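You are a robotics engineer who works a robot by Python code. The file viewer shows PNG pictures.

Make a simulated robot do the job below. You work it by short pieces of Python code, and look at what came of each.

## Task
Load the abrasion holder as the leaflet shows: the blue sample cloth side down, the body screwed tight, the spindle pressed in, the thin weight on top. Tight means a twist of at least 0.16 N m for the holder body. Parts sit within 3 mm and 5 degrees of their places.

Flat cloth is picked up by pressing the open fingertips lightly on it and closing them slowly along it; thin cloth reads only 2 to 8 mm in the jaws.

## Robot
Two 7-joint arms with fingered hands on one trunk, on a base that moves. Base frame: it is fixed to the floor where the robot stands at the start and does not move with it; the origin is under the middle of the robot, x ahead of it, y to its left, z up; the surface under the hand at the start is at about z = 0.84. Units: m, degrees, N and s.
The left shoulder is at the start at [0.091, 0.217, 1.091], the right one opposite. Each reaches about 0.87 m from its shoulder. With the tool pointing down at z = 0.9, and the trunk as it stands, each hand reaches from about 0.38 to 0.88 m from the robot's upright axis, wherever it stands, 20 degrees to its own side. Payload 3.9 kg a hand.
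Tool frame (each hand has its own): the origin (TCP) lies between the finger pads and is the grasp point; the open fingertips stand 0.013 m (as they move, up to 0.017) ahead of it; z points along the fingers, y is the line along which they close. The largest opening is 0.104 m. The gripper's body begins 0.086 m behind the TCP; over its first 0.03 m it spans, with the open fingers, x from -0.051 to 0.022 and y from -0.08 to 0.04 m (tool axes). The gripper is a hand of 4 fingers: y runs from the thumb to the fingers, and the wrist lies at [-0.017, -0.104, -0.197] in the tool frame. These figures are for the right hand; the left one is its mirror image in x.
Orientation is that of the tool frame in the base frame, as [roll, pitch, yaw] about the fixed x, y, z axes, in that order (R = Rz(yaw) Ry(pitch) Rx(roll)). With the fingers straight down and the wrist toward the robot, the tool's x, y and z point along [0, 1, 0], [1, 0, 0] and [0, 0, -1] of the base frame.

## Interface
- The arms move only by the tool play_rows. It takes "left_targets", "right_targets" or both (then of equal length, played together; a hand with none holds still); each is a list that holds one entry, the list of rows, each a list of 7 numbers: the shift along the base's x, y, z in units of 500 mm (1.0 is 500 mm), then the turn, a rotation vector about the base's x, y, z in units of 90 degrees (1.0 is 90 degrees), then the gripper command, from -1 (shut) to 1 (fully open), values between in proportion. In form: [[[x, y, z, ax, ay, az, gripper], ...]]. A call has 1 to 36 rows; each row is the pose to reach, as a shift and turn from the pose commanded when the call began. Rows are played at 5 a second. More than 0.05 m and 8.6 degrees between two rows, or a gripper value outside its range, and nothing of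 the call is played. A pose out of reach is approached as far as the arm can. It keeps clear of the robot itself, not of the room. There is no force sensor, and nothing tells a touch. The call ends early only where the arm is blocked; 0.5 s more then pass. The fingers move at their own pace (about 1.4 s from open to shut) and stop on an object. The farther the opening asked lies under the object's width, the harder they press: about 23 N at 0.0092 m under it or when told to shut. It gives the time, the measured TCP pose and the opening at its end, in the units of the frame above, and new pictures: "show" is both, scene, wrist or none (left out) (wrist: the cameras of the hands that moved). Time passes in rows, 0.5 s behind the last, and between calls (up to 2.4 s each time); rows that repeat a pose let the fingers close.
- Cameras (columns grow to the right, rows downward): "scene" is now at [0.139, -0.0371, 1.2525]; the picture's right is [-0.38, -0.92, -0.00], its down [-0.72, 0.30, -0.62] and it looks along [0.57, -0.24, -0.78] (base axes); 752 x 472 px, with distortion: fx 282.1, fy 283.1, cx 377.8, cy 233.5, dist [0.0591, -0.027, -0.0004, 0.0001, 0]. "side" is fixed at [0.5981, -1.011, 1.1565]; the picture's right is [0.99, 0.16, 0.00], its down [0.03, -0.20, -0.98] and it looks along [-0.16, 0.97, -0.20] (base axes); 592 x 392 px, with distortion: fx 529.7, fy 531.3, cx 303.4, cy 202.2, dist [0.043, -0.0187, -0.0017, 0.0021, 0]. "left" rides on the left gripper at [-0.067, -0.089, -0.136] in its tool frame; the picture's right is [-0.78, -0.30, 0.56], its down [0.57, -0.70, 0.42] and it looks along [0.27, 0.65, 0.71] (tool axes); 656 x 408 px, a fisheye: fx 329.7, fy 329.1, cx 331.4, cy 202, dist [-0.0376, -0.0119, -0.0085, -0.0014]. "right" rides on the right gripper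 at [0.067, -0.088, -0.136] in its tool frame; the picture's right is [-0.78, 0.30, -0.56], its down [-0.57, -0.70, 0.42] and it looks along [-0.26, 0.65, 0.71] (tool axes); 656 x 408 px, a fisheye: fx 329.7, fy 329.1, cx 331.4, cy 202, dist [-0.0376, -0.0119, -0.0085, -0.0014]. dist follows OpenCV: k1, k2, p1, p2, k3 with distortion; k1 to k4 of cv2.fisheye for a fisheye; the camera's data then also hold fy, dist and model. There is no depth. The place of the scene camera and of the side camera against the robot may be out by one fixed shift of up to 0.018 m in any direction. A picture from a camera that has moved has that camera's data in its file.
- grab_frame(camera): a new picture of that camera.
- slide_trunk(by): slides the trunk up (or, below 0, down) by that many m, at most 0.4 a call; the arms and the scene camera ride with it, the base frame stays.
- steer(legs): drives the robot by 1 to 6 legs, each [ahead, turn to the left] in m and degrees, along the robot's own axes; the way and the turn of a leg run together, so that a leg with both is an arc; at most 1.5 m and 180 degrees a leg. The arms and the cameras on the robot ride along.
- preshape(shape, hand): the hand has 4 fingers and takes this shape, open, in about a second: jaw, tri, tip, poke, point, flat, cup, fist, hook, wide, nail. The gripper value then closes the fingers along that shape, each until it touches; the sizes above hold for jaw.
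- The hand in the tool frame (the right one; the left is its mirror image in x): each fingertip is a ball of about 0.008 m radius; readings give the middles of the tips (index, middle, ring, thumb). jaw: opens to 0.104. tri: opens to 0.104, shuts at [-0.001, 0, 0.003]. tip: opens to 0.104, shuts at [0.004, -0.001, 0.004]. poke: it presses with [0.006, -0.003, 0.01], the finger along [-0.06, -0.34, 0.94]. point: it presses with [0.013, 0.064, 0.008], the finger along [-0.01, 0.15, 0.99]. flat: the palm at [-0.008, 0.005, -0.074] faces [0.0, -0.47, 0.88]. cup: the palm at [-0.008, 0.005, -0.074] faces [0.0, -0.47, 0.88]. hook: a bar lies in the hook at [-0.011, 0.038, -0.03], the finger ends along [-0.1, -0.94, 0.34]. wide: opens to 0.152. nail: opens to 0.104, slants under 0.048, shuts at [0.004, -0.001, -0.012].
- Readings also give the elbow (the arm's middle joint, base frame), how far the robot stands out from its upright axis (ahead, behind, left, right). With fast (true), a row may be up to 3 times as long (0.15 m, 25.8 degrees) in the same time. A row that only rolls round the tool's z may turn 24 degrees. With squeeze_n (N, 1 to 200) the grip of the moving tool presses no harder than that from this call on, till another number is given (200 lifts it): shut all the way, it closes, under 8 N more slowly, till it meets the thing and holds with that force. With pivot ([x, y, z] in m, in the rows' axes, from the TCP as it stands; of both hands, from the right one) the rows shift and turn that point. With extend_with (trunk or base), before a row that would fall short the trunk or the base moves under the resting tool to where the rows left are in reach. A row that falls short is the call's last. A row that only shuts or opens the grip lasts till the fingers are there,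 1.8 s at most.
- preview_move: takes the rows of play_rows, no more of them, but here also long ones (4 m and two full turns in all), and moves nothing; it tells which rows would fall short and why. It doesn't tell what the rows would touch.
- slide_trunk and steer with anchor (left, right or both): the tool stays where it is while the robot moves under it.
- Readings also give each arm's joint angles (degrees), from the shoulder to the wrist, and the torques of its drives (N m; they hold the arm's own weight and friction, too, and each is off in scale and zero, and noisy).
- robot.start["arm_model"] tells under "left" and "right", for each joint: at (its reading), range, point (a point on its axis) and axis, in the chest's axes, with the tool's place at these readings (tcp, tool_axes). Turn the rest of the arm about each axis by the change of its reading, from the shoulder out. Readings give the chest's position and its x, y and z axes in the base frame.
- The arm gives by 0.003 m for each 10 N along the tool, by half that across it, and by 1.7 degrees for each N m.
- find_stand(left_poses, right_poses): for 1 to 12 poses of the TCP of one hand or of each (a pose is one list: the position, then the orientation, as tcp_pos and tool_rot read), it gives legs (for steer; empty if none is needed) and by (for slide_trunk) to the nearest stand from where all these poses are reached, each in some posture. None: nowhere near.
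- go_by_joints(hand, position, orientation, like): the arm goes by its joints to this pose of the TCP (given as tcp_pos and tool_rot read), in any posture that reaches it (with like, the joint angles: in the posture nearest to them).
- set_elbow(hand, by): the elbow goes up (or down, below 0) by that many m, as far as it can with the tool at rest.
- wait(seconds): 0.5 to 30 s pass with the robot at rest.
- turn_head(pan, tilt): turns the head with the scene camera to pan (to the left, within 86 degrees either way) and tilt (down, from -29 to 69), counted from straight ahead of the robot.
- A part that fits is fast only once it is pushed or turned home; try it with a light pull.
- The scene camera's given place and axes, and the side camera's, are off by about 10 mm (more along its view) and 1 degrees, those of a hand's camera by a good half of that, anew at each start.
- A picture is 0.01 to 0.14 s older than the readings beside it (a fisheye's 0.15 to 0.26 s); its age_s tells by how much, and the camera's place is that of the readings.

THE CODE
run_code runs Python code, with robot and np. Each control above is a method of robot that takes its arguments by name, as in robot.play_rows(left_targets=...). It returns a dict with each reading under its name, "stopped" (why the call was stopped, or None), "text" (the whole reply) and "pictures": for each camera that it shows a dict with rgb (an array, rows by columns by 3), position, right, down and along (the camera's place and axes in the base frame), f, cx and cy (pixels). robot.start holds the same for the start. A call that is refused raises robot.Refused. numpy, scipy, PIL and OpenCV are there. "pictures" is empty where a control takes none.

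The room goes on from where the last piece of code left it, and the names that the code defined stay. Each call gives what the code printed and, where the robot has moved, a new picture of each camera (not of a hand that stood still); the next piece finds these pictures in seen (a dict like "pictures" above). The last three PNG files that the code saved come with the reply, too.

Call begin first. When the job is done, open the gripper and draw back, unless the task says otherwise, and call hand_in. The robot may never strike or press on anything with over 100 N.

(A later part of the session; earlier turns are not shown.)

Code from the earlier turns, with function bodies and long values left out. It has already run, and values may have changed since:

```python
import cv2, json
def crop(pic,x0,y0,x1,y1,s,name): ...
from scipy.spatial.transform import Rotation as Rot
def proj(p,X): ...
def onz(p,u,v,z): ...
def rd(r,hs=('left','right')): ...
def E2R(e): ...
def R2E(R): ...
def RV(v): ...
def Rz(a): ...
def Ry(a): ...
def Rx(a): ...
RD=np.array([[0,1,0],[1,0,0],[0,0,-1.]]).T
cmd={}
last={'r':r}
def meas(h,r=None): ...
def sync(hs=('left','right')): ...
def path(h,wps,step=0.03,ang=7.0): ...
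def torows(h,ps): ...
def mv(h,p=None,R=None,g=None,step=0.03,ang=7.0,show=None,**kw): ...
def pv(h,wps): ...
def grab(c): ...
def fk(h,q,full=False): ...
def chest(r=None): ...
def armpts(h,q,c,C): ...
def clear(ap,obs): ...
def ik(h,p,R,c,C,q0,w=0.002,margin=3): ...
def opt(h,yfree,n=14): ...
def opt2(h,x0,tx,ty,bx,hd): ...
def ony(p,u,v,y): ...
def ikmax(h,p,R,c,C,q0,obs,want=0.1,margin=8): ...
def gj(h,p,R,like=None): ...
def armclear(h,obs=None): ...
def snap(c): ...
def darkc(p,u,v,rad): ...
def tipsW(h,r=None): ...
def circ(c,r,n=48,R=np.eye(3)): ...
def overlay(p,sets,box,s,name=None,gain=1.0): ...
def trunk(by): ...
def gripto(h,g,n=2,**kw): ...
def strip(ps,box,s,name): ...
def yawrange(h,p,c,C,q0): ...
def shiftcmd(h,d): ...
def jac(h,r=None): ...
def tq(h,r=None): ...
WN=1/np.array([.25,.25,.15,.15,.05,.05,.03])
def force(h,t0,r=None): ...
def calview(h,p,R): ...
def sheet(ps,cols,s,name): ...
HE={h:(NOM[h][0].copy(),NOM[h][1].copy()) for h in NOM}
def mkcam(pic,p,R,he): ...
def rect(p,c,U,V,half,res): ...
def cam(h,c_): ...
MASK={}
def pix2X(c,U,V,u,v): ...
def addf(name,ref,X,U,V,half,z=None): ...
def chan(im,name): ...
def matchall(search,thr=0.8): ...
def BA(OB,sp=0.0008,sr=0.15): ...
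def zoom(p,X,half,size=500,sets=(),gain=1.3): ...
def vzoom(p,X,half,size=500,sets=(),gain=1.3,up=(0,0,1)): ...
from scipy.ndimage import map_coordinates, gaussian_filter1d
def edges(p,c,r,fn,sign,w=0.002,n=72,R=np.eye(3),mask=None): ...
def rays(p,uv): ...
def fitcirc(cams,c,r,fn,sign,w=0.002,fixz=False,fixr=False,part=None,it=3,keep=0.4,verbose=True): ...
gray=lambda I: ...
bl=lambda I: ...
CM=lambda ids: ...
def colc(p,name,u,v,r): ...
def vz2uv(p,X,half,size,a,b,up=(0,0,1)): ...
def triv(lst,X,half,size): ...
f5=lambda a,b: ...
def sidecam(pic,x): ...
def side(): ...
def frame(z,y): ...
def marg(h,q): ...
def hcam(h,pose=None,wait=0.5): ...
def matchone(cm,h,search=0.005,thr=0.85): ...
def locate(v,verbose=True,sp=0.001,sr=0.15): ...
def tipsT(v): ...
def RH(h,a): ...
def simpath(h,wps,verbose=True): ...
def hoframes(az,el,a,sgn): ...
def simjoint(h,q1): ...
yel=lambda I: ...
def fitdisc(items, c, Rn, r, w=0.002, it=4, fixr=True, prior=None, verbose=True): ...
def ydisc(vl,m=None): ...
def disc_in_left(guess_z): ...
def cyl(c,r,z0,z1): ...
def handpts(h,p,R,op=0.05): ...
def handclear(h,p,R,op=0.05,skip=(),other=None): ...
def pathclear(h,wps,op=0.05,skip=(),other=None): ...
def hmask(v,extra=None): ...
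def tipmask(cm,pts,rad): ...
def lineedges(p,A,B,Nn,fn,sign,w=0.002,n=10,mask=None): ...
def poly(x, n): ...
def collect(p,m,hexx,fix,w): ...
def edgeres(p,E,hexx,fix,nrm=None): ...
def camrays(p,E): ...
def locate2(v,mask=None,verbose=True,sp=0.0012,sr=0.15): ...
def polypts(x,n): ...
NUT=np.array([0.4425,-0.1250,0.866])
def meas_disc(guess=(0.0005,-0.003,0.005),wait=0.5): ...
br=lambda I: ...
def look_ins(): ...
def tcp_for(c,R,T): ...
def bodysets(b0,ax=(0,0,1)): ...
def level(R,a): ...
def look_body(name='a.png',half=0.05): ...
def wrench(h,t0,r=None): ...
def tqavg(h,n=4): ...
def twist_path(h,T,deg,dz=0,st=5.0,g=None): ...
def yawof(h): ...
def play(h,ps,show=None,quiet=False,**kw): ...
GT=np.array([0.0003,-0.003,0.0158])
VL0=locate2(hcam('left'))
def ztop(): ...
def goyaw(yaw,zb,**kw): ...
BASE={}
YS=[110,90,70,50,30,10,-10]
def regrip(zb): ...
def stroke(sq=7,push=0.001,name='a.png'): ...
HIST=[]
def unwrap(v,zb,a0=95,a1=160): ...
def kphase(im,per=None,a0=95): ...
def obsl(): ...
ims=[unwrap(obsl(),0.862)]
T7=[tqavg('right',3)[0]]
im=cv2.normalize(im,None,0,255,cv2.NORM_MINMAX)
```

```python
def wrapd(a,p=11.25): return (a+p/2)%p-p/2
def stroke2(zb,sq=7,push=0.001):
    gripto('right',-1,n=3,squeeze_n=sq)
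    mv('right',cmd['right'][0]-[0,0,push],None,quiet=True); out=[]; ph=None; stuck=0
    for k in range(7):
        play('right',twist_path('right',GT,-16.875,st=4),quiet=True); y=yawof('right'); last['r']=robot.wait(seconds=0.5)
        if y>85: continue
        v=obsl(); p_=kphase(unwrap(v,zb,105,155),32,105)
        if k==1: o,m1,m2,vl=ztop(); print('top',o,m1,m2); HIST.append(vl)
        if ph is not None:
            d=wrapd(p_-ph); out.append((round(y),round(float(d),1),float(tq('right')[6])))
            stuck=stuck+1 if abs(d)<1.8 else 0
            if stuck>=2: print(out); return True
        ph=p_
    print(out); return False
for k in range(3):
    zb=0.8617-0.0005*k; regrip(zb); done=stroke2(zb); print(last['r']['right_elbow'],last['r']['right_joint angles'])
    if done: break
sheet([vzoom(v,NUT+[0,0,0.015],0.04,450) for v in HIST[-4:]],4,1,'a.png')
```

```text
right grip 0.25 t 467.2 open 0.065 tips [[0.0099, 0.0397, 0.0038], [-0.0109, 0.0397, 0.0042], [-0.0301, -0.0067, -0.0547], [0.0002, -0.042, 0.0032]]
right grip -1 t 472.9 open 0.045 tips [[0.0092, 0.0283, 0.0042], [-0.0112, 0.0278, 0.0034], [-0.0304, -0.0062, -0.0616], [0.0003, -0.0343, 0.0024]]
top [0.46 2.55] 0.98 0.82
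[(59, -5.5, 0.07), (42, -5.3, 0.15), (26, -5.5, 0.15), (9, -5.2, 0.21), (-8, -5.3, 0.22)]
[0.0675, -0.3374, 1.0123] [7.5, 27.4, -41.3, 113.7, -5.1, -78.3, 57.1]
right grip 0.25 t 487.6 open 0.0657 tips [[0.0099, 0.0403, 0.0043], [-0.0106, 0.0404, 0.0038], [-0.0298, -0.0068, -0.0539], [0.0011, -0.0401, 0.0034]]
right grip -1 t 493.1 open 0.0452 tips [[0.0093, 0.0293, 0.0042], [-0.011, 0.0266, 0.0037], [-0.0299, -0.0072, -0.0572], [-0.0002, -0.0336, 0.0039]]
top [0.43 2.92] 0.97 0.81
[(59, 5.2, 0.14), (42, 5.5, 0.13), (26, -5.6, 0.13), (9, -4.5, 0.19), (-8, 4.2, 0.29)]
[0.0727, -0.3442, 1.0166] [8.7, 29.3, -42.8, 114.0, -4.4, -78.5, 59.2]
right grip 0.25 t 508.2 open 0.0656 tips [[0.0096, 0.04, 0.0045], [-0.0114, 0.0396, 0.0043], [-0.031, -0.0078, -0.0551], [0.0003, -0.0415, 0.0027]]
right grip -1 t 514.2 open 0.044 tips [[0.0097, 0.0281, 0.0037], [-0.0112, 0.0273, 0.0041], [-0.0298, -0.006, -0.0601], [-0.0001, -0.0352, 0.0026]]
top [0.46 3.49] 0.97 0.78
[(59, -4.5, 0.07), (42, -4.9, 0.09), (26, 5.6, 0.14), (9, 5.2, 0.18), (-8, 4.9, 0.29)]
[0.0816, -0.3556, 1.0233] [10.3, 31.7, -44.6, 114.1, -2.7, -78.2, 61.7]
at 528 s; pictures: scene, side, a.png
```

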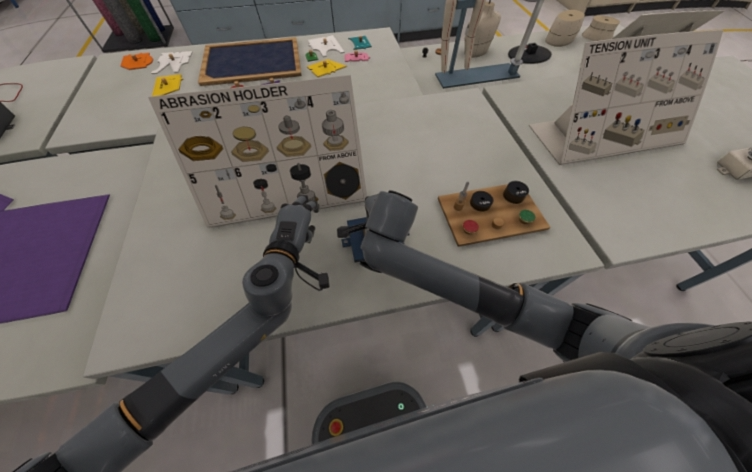

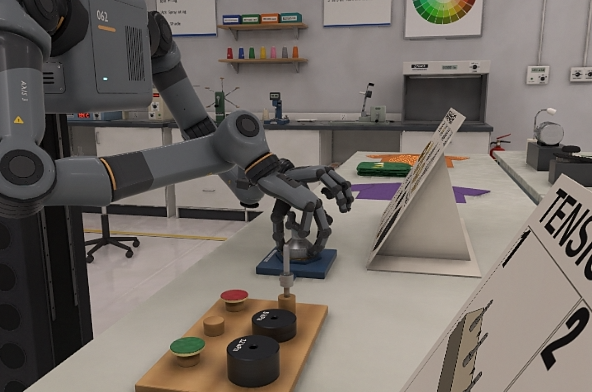

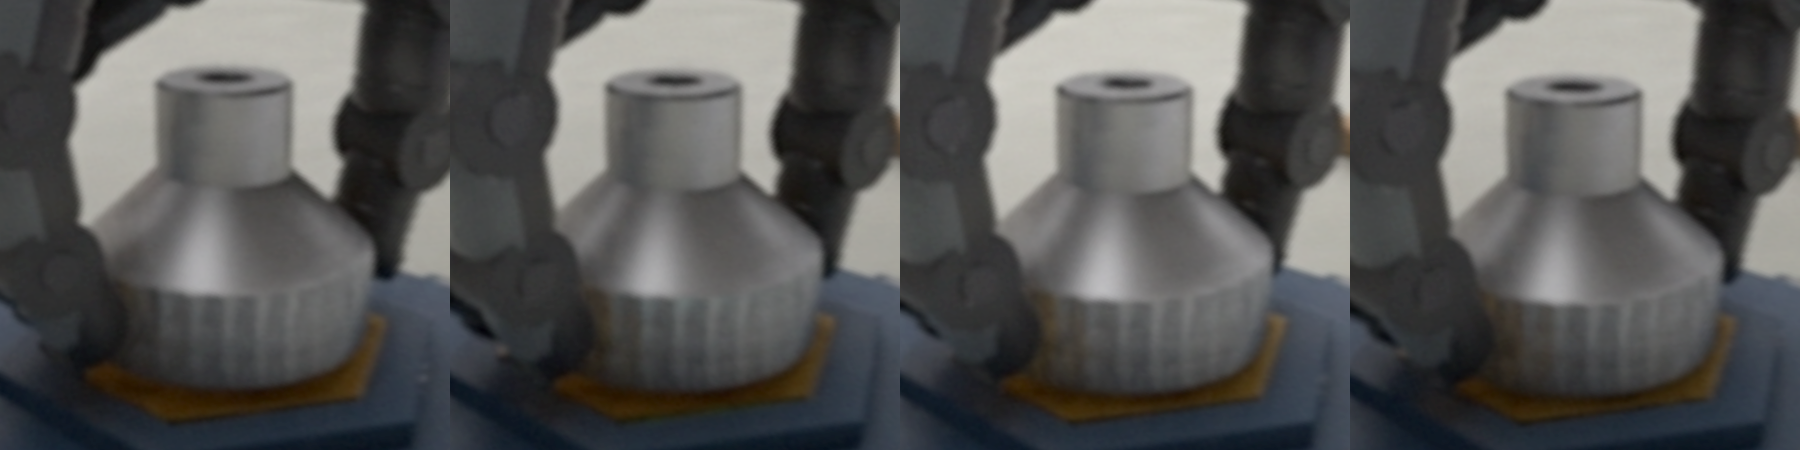

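```python
for k in range(3):
    zb=0.8605; regrip(zb); done=stroke2(zb-0.0005); print(last['r']['right_elbow'],last['r']['right_joint angles'],last['r']['right_fingertips'])
    if done: break
sheet([vzoom(v,NUT+[0,0,0.015],0.04,450) for v in HIST[-3:]+[obsl()]],4,1,'a.png'); print(done,yawof('right'))
```

```text
right grip 0.25 t 529.2 open 0.0662 tips [[0.0102, 0.0403, 0.0036], [-0.0108, 0.04, 0.004], [-0.0294, -0.0069, -0.0543], [0.0003, -0.0415, 0.0024]]
right grip -1 t 535.1 open 0.0441 tips [[0.0084, 0.0274, 0.0043], [-0.0108, 0.0276, 0.0036], [-0.03, -0.0057, -0.0623], [-0.0002, -0.0341, 0.0029]]
top [0.18 3.58] 0.97 0.79
[(59, 5.3, 0.13), (42, 5.1, 0.12), (26, -5.4, 0.14), (9, 5.2, 0.24), (-8, 5.1, 0.29)]
[0.0848, -0.3618, 1.0279] [11.5, 33.4, -46.0, 114.4, -2.0, -78.6, 63.9] [[0.0091, 0.0266, 0.0035], [-0.011, 0.0266, 0.0037], [-0.0301, -0.0044, -0.064], [0.0003, -0.0352, 0.003]]
right grip 0.25 t 551.0 open 0.0664 tips [[0.0103, 0.0395, 0.0041], [-0.0099, 0.0407, 0.0039], [-0.0301, -0.0053, -0.0548], [0.0, -0.0417, 0.0026]]
right grip -1 t 557.2 open 0.0438 tips [[0.0088, 0.0285, 0.0032], [-0.0107, 0.0275, 0.0043], [-0.0294, -0.0052, -0.0622], [0.0003, -0.034, 0.0029]]
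top [0.46 4.35] 0.97 0.79
[(59, -4.8, 0.1), (42, 5.1, 0.1), (26, 1.4, 0.32), (9, -0.1, 0.41)]
[0.0915, -0.3996, 1.0592] [14.0, 43.4, -47.8, 117.4, 9.5, -66.5, 52.9] [[0.009, 0.0278, 0.004], [-0.0112, 0.0252, 0.0033], [-0.0303, -0.0053, -0.0638], [0.0006, -0.0348, 0.0038]]
True 8.749999999999993
at 569 s; pictures: scene, right, side, a.png
```

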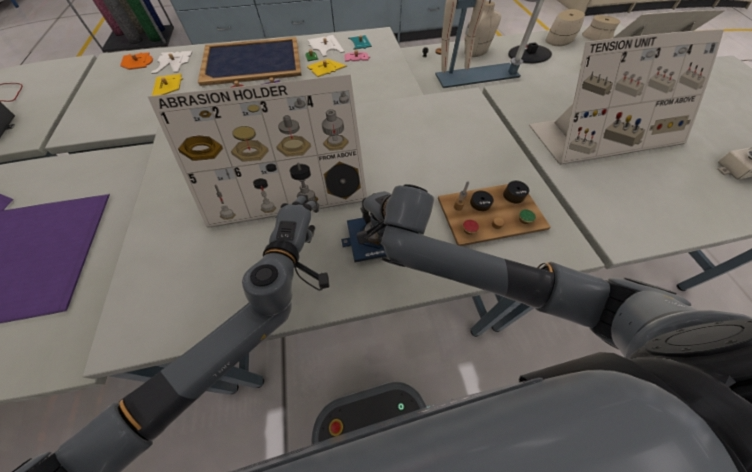

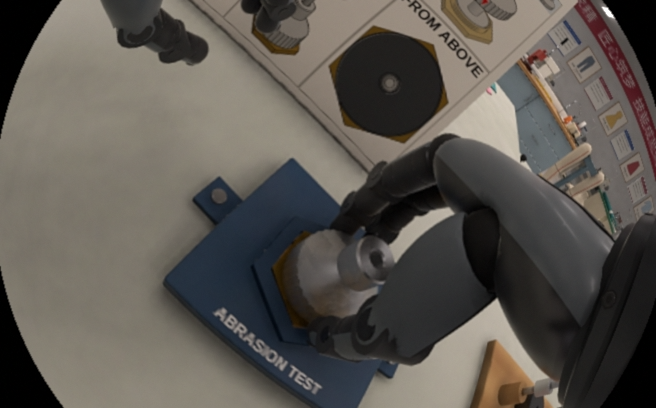

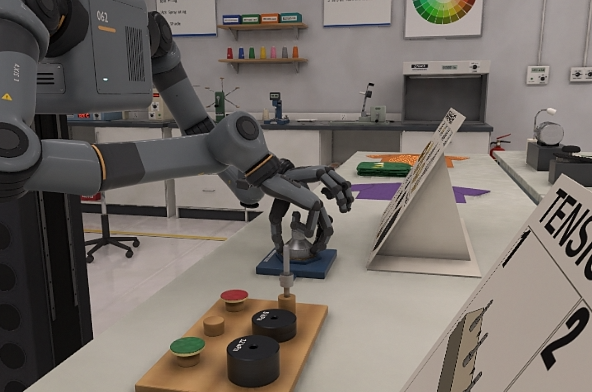

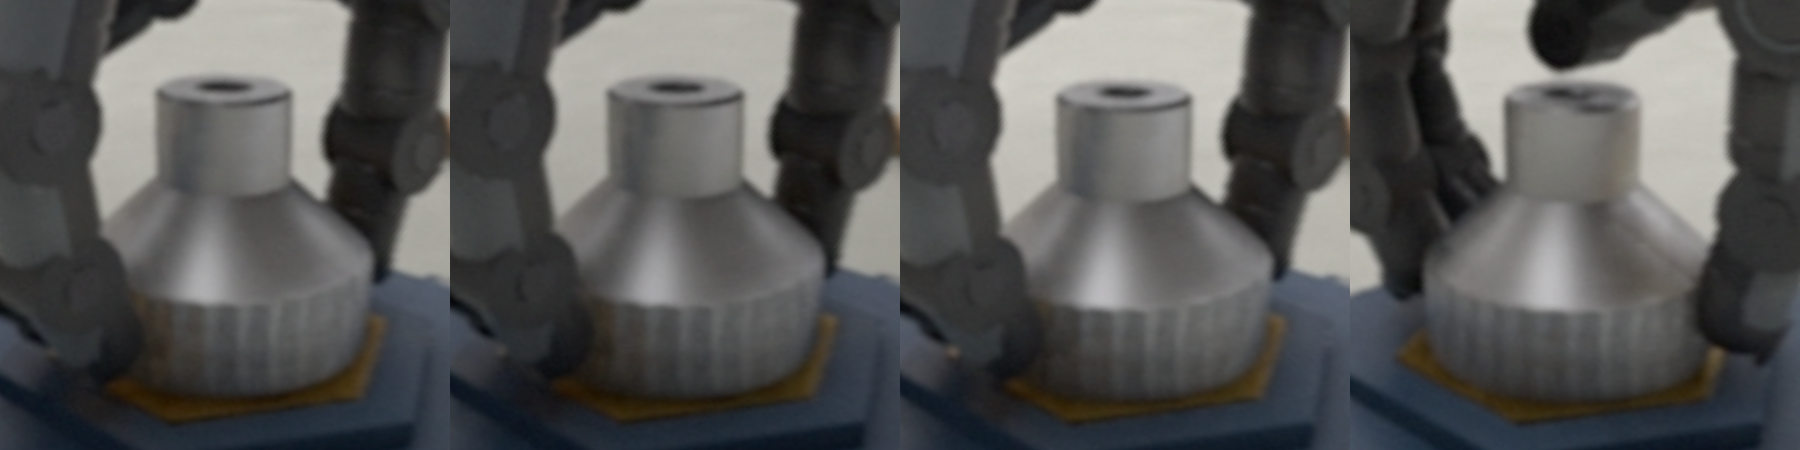

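```python
def release_measure():
    a,_=tqavg('right',10); J=jac('right'); ph0=kphase(unwrap(obsl(),0.8595,105,155),32,105)
    gripto('right',0.25,n=2); b,_=tqavg('right',10); ph1=kphase(unwrap(obsl(),0.8595,105,155),32,105)
    W=-np.linalg.lstsq((J*WN).T,(a-b)*WN,rcond=None)[0]; print('dtau',(a-b).round(2),'W',W.round(2),'phase',round(ph0,1),round(ph1,1)); return W
W=release_measure()
play('right',twist_path('right',GT,70-yawof('right'),st=8),quiet=True); goyaw(70,0.8605,quiet=True)
gripto('right',-1,n=3,squeeze_n=12)
print('start',tqavg('right',3)[0].round(2),round(kphase(unwrap(obsl(),0.8595,105,155),32,105),1))
for k in range(7):
    play('right',twist_path('right',GT,-3,st=1.5),quiet=True); t_=tqavg('right',3)[0]
    print(round(yawof('right')),t_.round(2),round(kphase(unwrap(obsl(),0.8595,105,155),32,105),1))
W=release_measure()
```

```text
right grip 0.25 t 574.6 open 0.0649 tips [[0.01, 0.04, 0.0042], [-0.0115, 0.0397, 0.0042], [-0.0303, -0.0072, -0.0545], [-0.0001, -0.0422, 0.0025]]
dtau [ 0.68 -1.42 -0.23  0.48  0.17  0.62  0.26] W [-2.12 -3.29  0.93  0.01 -0.05  0.17] phase -4.4 -3.1
right grip -1 t 583.7 open 0.0428 tips [[0.0098, 0.0289, 0.0046], [-0.0106, 0.0269, 0.0042], [-0.0304, -0.0069, -0.062], [0.0002, -0.0325, 0.0034]]
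start [13.82  5.78  8.34  3.86 -0.64  0.74  0.15] -3.1
67 [14.73  6.23  9.63  3.63 -0.86  0.99  0.28] -3.0
64 [14.22  5.51  9.18  4.32 -0.64  1.01  0.4 ] -3.2
61 [13.51  4.39  8.66  5.27 -0.36  1.16  0.57] -3.5
58 [13.05  3.7   8.32  5.99 -0.09  1.26  0.72] -3.1
55 [12.43  4.26  8.06  6.31 -0.1   0.78  0.74] -2.2
52 [11.99  3.17  7.42  6.62 -0.05  1.02  0.78] -3.4
49 [11.73  1.6   6.71  8.1   0.24  1.42  0.75] -3.5
right grip 0.25 t 603.1 open 0.0655 tips [[0.0096, 0.0399, 0.0028], [-0.0112, 0.0401, 0.0036], [-0.0298, -0.007, -0.0556], [-0.0001, -0.0428, 0.0035]]
dtau [-0.25 -4.1  -1.31  3.62  1.29  0.78  0.58] W [ 3.6  -6.95 -1.54  0.05 -0.29  0.19] phase -3.4 -2.8
at 608 s; pictures: scene, right, side
```

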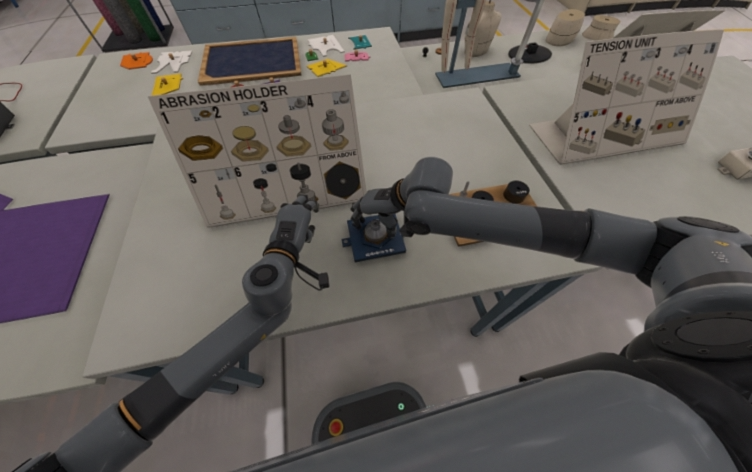

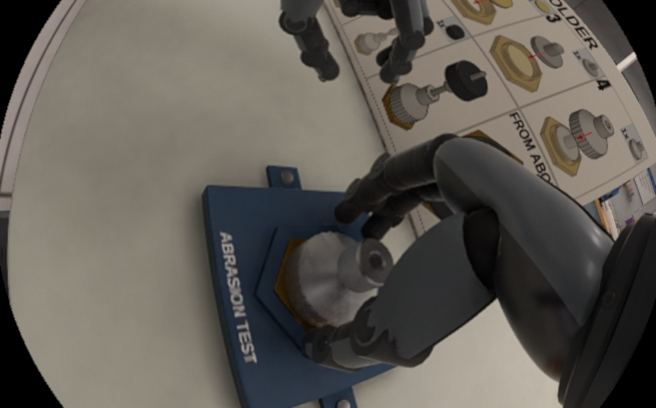

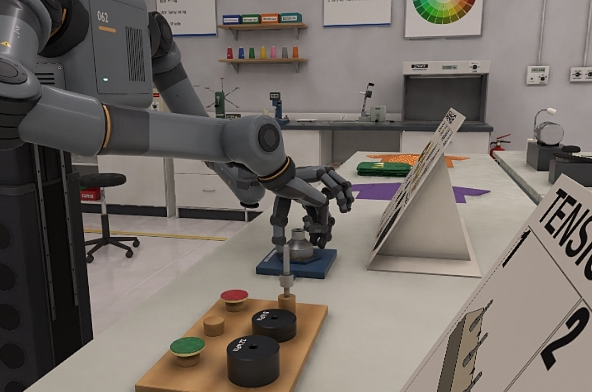

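```python
play('right',twist_path('right',GT,70-yawof('right'),st=8),quiet=True); goyaw(70,0.8605,quiet=True)
gripto('right',-1,n=3,squeeze_n=20)
ta,_=tqavg('right',6); print('start',ta.round(2),round(kphase(unwrap(obsl(),0.8595,105,155),32,105),1))
for k in range(6):
    play('right',twist_path('right',GT,-2.5,st=1.25),quiet=True); t_=tqavg('right',3)[0]
    vr=locate2(hcam('right',wait=0),verbose=False); lag=np.degrees(Rot.from_matrix(vr['tool'][1]@cmd['right'][1].T).as_rotvec())
    print(round(yawof('right'),1),t_.round(2),'phase',round(kphase(unwrap(obsl(),0.8595,105,155),32,105),1),'lag',lag.round(2),last['r']['right_fingertips'][0],last['r']['right_fingertips'][3])
W=release_measure(); R_=cmd['right'][1]; print('about the axis',W[5]+np.cross(-R_@GT,W[:3])[2])
vr=locate2(hcam('right',wait=0),verbose=False); print('lag free',np.degrees(Rot.from_matrix(vr['tool'][1]@cmd['right'][1].T).as_rotvec()).round(2))
```

```text
right grip -1 t 611.7 open 0.0407 tips [[0.0091, 0.0283, 0.0038], [-0.0108, 0.0263, 0.0044], [-0.0298, -0.0068, -0.06], [-0.0002, -0.0327, 0.0032]]
start [13.55  6.26  8.39  3.48 -0.71  0.6   0.16] -1.6
67.5 [14.4   7.42  9.7   3.38 -0.97  0.61  0.22] phase -2.1 lag [ 0.07 -0.04  0.05] [0.0091, 0.0283, 0.0038] [0.0001, -0.0331, 0.0031]
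65.0 [14.48  8.31 10.05  2.34 -1.3   0.78  0.33] phase -3.0 lag [ 0.16 -0.02  0.34] [0.0091, 0.0283, 0.0038] [-0.0014, -0.0337, 0.003]
62.5 [14.35  8.01  9.95  2.58 -1.24  0.8   0.45] phase -2.9 lag [ 0.2  -0.03  0.62] [0.0091, 0.0283, 0.0038] [-0.0009, -0.034, 0.0029]
60.0 [14.13  4.99  8.89  4.69 -0.4   1.2   0.68] phase -3.8 lag [ 0.54 -0.13  0.64] [0.0082, 0.0274, 0.004] [-0.0009, -0.0331, 0.0036]
57.5 [12.49  4.77  8.18  5.43 -0.12  0.85  0.9 ] phase -2.6 lag [ 0.4  -0.35  1.05] [0.0084, 0.0281, 0.0035] [-0.0009, -0.0331, 0.0036]
55.0 [11.56  4.53  7.39  5.62  0.01  0.73  0.91] phase -3.0 lag [ 0.13 -0.43  0.98] [0.0084, 0.0281, 0.0035] [-0.0004, -0.0327, 0.0031]
right grip 0.25 t 631.8 open 0.0654 tips [[0.0105, 0.0394, 0.0038], [-0.0114, 0.04, 0.0038], [-0.0303, -0.0067, -0.0537], [0.0, -0.0416, 0.0033]]
dtau [-0.9  -1.65 -0.9   1.75  1.09  0.03  0.74] W [ 3.86 -2.49 -1.59 -0.06 -0.29  0.5 ] phase -2.9 -2.9
about the axis 0.49030888728084543
lag free [ 0.25 -0.27 -0.24]
at 636 s; pictures: scene, right, side
```

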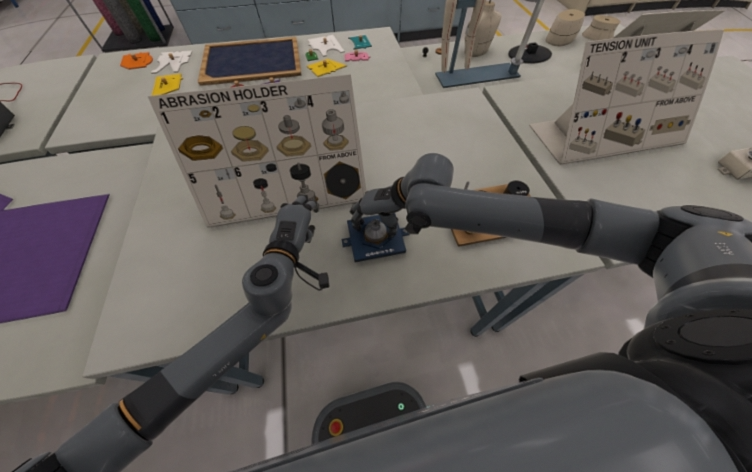

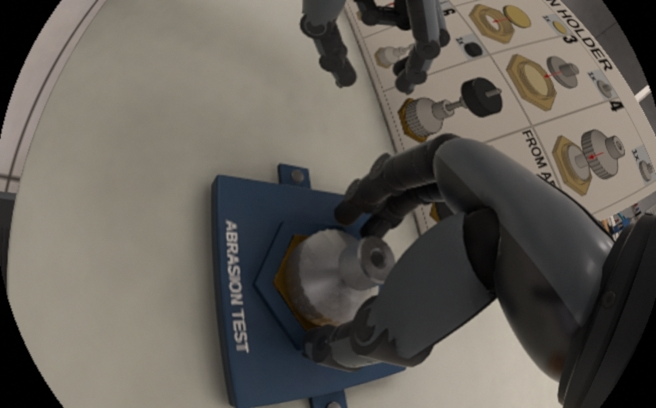

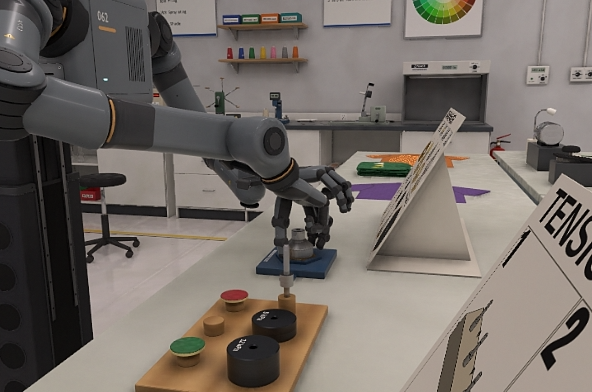

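```python
mv('right',cmd['right'][0]+[0,0,0.06],None,step=0.01)
va=locate2(hcam('right'))
mv('right',[0.44,-0.16,0.98],Rz(45)@RD)
vb=locate2(hcam('right')); vl=locate2(hcam('left',wait=0)); sd=side()
dk=lambda I:I.mean(2)
print(fitcirc([(va,MASK['right']),(vb,MASK['right'])],[0.4428,-0.125,0.9055],0.0115,gray,0,w=0.0015))
obs=[(v,*darkc(v,*proj(v,[0.4428,-0.125,0.905])[0],6)) for v in (va,vb)]; print([onz(*o,0.9045) for o in obs])
b0=np.array([0.4428,-0.125,0.8595])
def bodysets(b0,ax=(0,0,1)):
    Rn=frame(ax,[0,1,0]); ax=Rn[:,2]
    return [circ(b0+ax*0.046,0.0118,R=Rn),circ(b0+ax*0.017,0.0262,R=Rn),circ(b0,0.026,R=Rn),circ(b0+ax*0.046,0.004,n=16,R=Rn)]
sheet([vzoom(x,b0+[0,0,0.025],0.04,600,sets=bodysets(b0)) for x in (va,vb,vl,sd)],2,1,'a.png')
SPN=np.array([0.4677,-0.362]); RP=Rz(45)@RD
mv('right',[0.46,-0.25,1.02],RP); mv('right',[SPN[0],SPN[1],1.0],RP,g=-0.2)
mv('right',[SPN[0],SPN[1],0.93],RP,step=0.015)
v=locate2(hcam('right')); sd=side()
def spsets(c,ax=(0,0,1)):
    # c: centre of the collar's top
    Rn=frame(ax,[0,1,0]); ax=Rn[:,2]
    return [circ(c,0.0088,R=Rn),circ(c-ax*0.014,0.0088,R=Rn),circ(c+ax*0.040,0.0037,n=16,R=Rn),circ(c-ax*0.031,0.0037,n=16,R=Rn)]
SC=np.array([0.4677,-0.362,0.9071])
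sheet([vzoom(x,SC,0.06,750,sets=spsets(SC)+[tipsT(v)]) for x in (v,sd)],2,1,'b.png')
```

```text
right t 638.0 pos [ 0.4443 -0.1239  0.9358] err mm [-0.9 -1.2 -0.5] rot err [ 0.  -0.3 -0.3] open 0.0654 J [33.7, 65.5, -53.0, 122.3, 61.1, -47.2, 5.3]
loc2 right ['txt', 'scL', 'p3n', 'p3i'] 59 d [ 0.7 -0.7 -0.2] +- [0.2 0.3 0.4] rot [ 0.27 -0.23 -0.24] med 0.38 read [-0.7 -1.3 -0.8]
right t 639.4 pos [ 0.4399 -0.16    0.9811] err mm [-0.1  0.   1.1] rot err [ 0.1 -0.4 -0.5] open 0.0654 J [30.0, 74.3, -46.2, 129.5, 59.7, -48.5, 17.2]
loc2 right ['txt', 'scL', 'scR', 'p3n', 'p3i', 'fin', 'fin2'] 59 d [ 1.1 -0.  -0. ] +- [0.3 0.3 0.5] rot [ 0.39 -0.34 -0.25] med 0.28 read [0.4 0.2 0.9]
loc2 left ['dot', 'frm', 'abv', 'p4', 'p4n'] 29 d [-0.4 -1.5  0.1] +- [0.3 0.5 0.4] rot [ 0.26 -0.05  0.46] med 0.34 read [ 0.1 -0.8 -0.7]
c [ 444.03 -124.72  902.74] dia 24.24 n 119 med 0.21
(array([ 0.444 , -0.1247,  0.9027]), np.float64(0.012118476884143164))
[array([ 0.4422, -0.1252,  0.9045]), array([ 0.4427, -0.1252,  0.9045])]
right t 641.0 pos [ 0.4611 -0.2524  1.0196] err mm [ 1.1 -2.4 -0.4] rot err [ 0.4 -0.4 -0.4] open 0.0654 J [29.1, 87.5, -37.4, 124.1, 85.7, -44.7, -2.3]
right t 642.4 pos [ 0.4651 -0.3625  1.0015] err mm [-2.6 -0.5  1.5] rot err [ 0.3 -0.3 -0.4] open 0.041 J [21.3, 92.8, -31.6, 110.5, 107.0, -43.8, -29.1]
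right t 643.8 pos [ 0.467  -0.3642  0.9277] err mm [-0.7 -2.2 -2.3] rot err [ 0.3 -0.3 -0.4] open 0.0413 J [21.0, 85.2, -38.4, 105.9, 100.4, -39.3, -31.3]
loc2 right ['txt', 'red'] 43 d [-0.7 -1.4 -0.8] +- [0.3 0.2 0.7] rot [-0.08 -0.1  -0.41] med 0.38 read [-0.8 -2.1 -1.9]
at 644 s; pictures: scene, right, side, a.png, b.png
```

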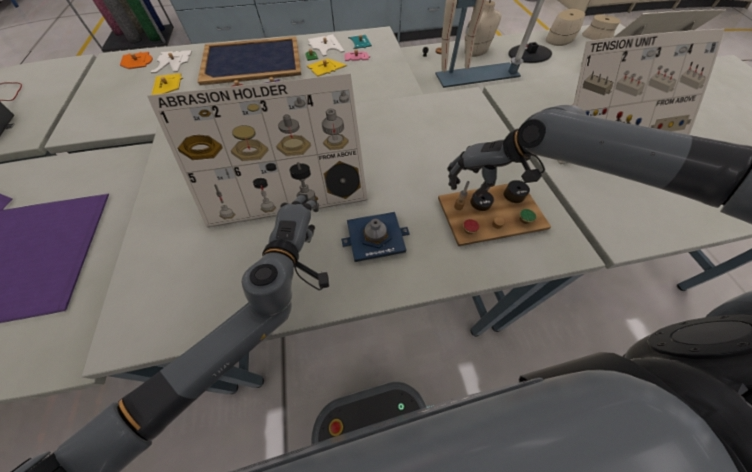

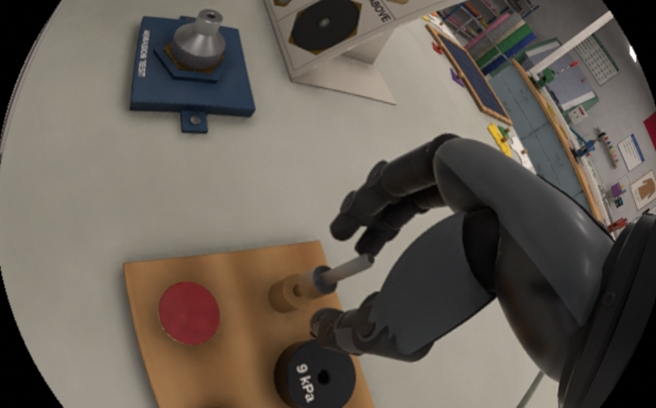

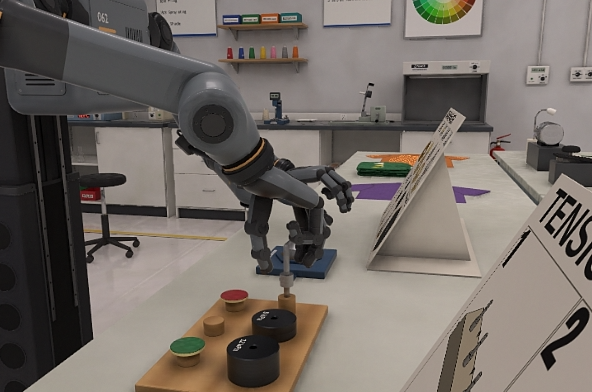

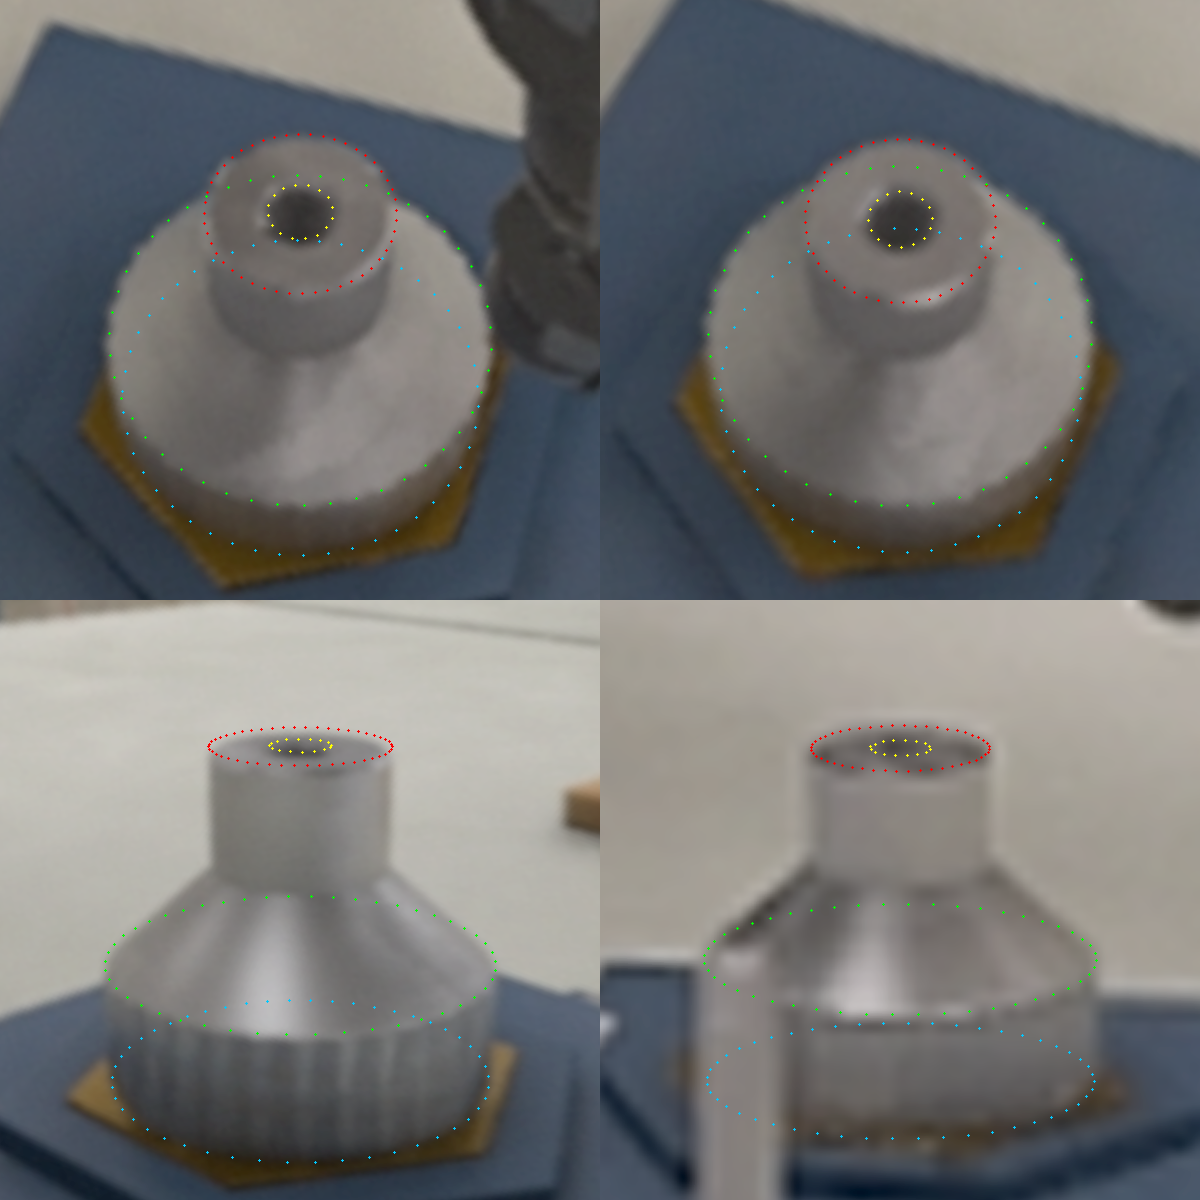

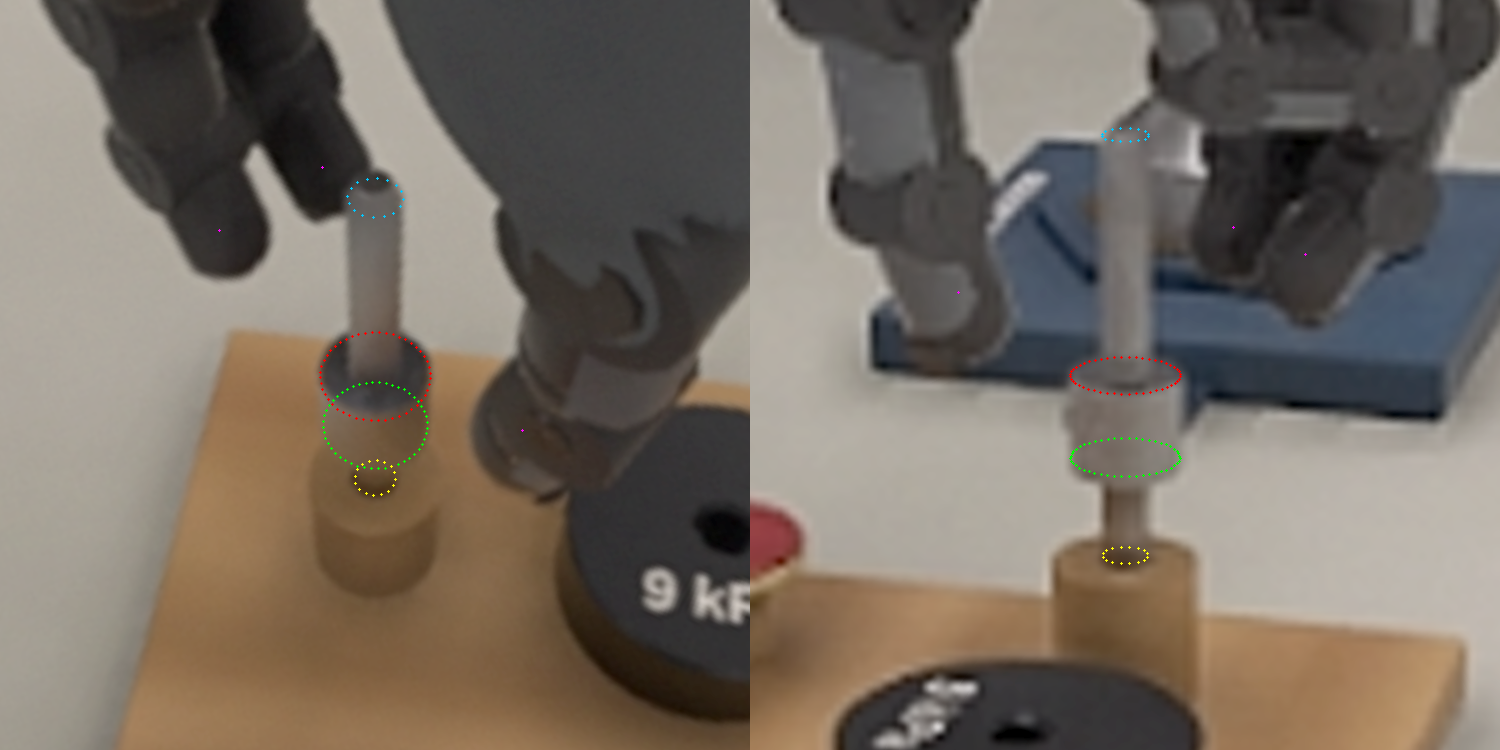

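```python
HOLE=np.array([0.4427,-0.1251,0.905])
tg=np.array([0.4677,-0.362,0.9035])+RP@[0.0012,0.0008,0]
mv('right',tg-(v['tool'][0]-cmd['right'][0]),RP,step=0.009)
v=locate2(hcam('right')); p,R=v['tool']; print('collar in tool',R.T@(SC-p))
uv=proj(v,SC+[0,0,0.0414])[0]
gripto('right',-1,n=4,squeeze_n=16)
v0=locate2(hcam('right')); sd0=side(); t0,_=tqavg('right',2)
for k in range(4):
    mv('right',cmd['right'][0]+[0,0,0.009],None,step=0.003,quiet=True); print(force('right',t0).round(1))
v1=locate2(hcam('right')); sd1=side(); print(last['r']['right_fingertips'])
ST=v0['tool'][1].T@(SC-v0['tool'][0]); S1=v1['tool'][0]+v1['tool'][1]@ST
sheet([vzoom(v0,SC,0.06,600,sets=spsets(SC)),vzoom(sd0,SC,0.06,600,sets=spsets(SC)),vzoom(v1,S1,0.06,600,sets=spsets(S1)),vzoom(sd1,S1-[0,0,0.01],0.07,600,sets=spsets(S1))],2,1,'a.png')
```

```text
right t 645.4 pos [ 0.4673 -0.3606  0.9019] err mm [-0.9 -1.5 -2.4] rot err [ 0.1 -0.3 -0.2] open 0.0413 J [20.7, 82.0, -40.2, 104.1, 97.4, -38.0, -31.3]
loc2 right ['txt', 'red'] 35 d [-0.3 -0.4 -0.6] +- [0.2 0.2 0.7] rot [-0.08 -0.15 -0.44] med 0.4 read [-0.5 -1.6 -2.5]
collar in tool [-0.0017 -0.0019 -0.0035]
right grip -1 t 648.3 open 0.0065 tips [[0.0081, 0.0091, 0.0044], [-0.0118, 0.0094, 0.0045], [-0.0297, -0.0059, -0.0619], [-0.0002, -0.0161, 0.0032]]
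loc2 right ['txt', 'red'] 39 d [-0.3 -0.2 -0.4] +- [0.2 0.2 0.6] rot [-0.02 -0.22 -0.41] med 0.41 read [-0.6 -1.4 -2.2]
[ 1.1  0.6 -2.8]
[ 0.5  0.5 -1.1]
[-0.  -0.2 -1.2]
[ 1.1  0.3 -2.4]
loc2 right ['txt', 'red'] 35 d [-0.4 -1.5  0.4] +- [0.4 0.2 0.6] rot [ 0.02 -0.55 -0.33] med 0.32 read [ 0.3 -1.8 -1.9]
[[0.0072, 0.0087, 0.0046], [-0.0118, 0.0094, 0.0045], [-0.0297, -0.0042, -0.0641], [0.0005, -0.016, 0.0024]]
at 654 s; pictures: scene, right, side, a.png
```

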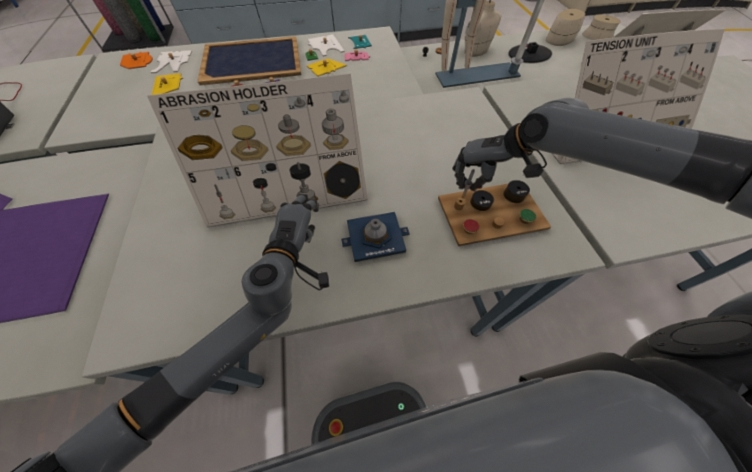

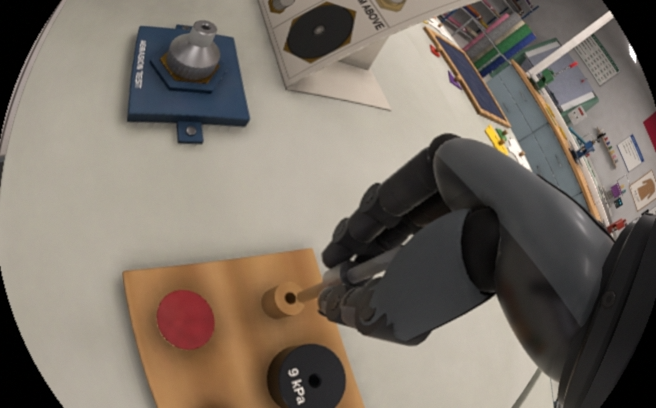

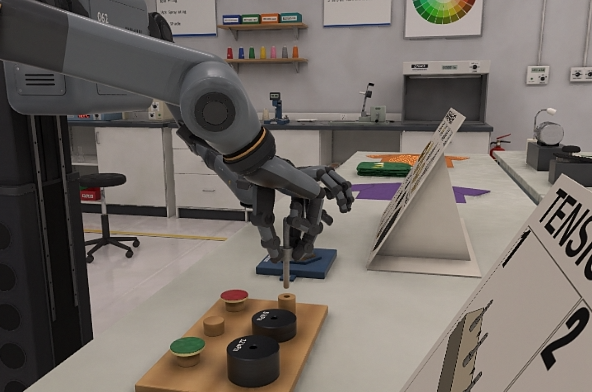

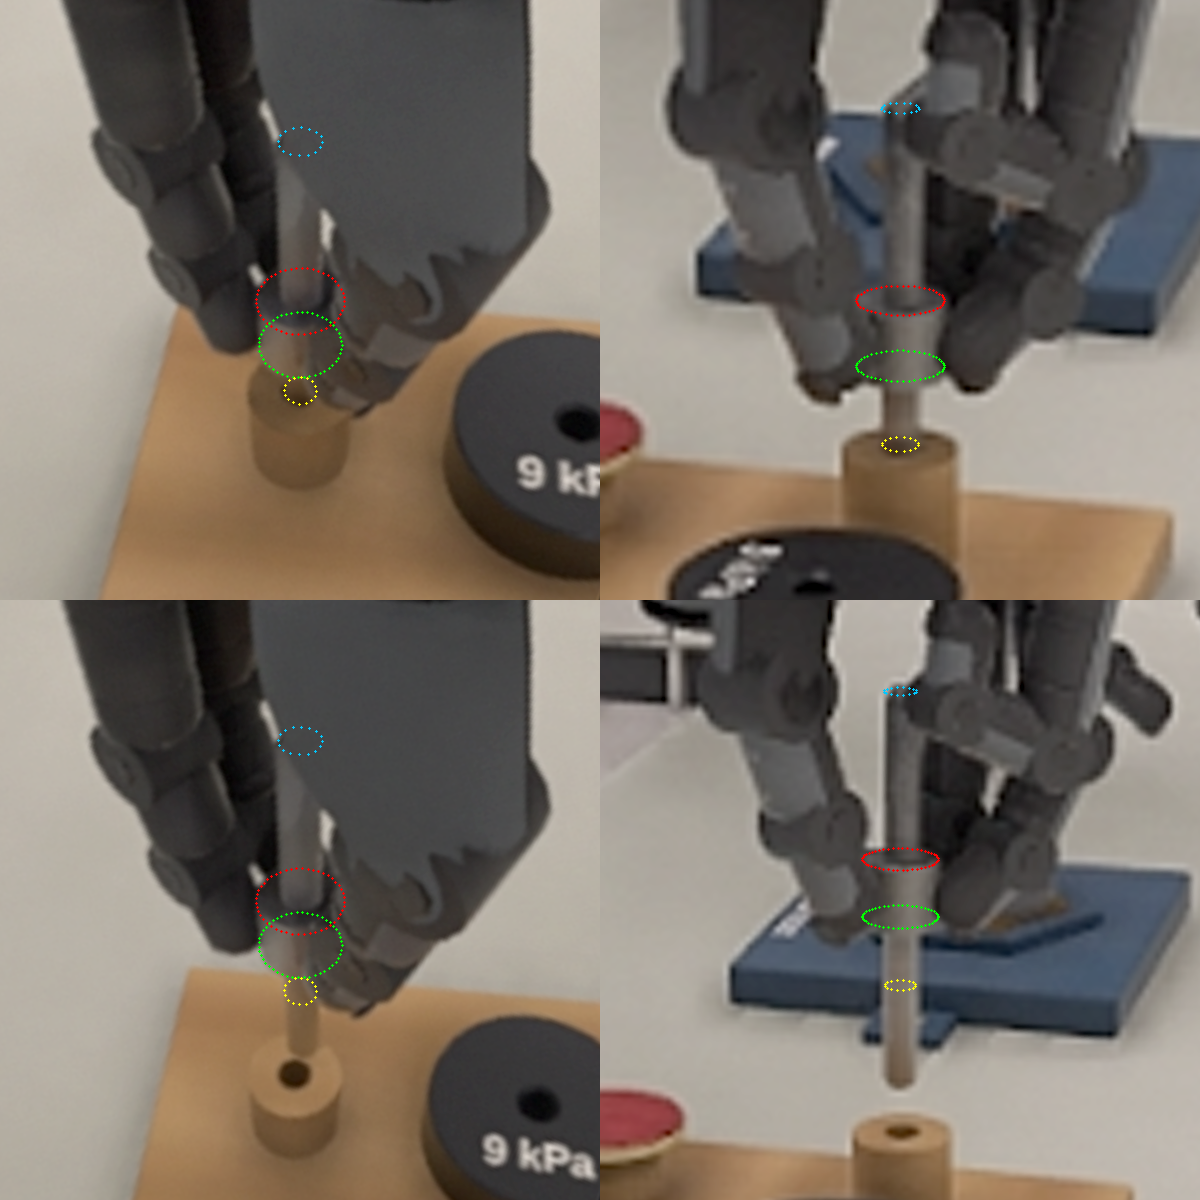

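```python
mv('right',cmd['right'][0]+[0,0,0.06],None,step=0.02)
pts=np.array([[0.4427,-0.125,z] for z in (0.86,0.905,0.95,0.99,1.02)])
print(proj(VL0,pts).round(0).tolist())
rh=handpts('right',np.array([0.4427,-0.125,0.95]),RP,0.06)
for yaw,th,P_ in ((-20,55,[0.495,0.02,0.93]),(-30,50,[0.485,0.0,0.94]),(-30,60,[0.485,0.0,0.95]),(-35,45,[0.475,0.0,0.93]),(-40,55,[0.46,0.0,0.95]),(-45,50,[0.45,0.0,0.94])):
    R_=Rz(yaw)@Ry(-th)@RD; cm=mkcam(VL0,np.array(P_),R_,HE['left']); d=pts[1]-cm['position']
    print(yaw,th,cm['position'].round(3),round(np.linalg.norm(d),3),round(np.degrees(np.arctan2(d[1],d[0]))),proj(cm,pts).round(0).tolist(),handclear('left',P_,R_,0.026,other=rh))
```

```text
right t 654.7 pos [ 0.4683 -0.3612  0.9993] err mm [ 0.1 -2.1 -1. ] rot err [ 0.1 -0.4 -0.5] open 0.0061 J [22.5, 92.1, -33.2, 110.2, 106.1, -43.5, -28.7]
[[586.0, 151.0], [550.0, 80.0], [501.0, 9.0], [449.0, -47.0], [410.0, -81.0]]
-20 55 [0.32  0.016 0.927] 0.188 -49 [[614.0, 190.0], [578.0, 120.0], [528.0, 51.0], [479.0, -1.0], [443.0, -33.0]] {'table': 0.059}
-30 50 [0.312 0.026 0.951] 0.205 -49 [[572.0, 221.0], [540.0, 160.0], [499.0, 96.0], [456.0, 43.0], [423.0, 8.0]] {'other': 0.038}
-30 60 [0.313 0.026 0.933] 0.201 -49 [[590.0, 243.0], [556.0, 180.0], [513.0, 117.0], [471.0, 65.0], [439.0, 32.0]] {'other': 0.038}
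-35 45 [0.306 0.04  0.955] 0.22 -50 [[539.0, 205.0], [508.0, 149.0], [469.0, 91.0], [430.0, 41.0], [399.0, 8.0]] {'other': 0.035}
-40 55 [0.294 0.056 0.947] 0.238 -51 [[539.0, 248.0], [509.0, 196.0], [474.0, 143.0], [439.0, 98.0], [413.0, 66.0]] {'other': 0.036}
-45 50 [0.29  0.07  0.951] 0.252 -52 [[507.0, 234.0], [478.0, 186.0], [444.0, 137.0], [411.0, 94.0], [386.0, 64.0]] {'other': 0.037}
at 655 s; pictures: scene, right, side
```

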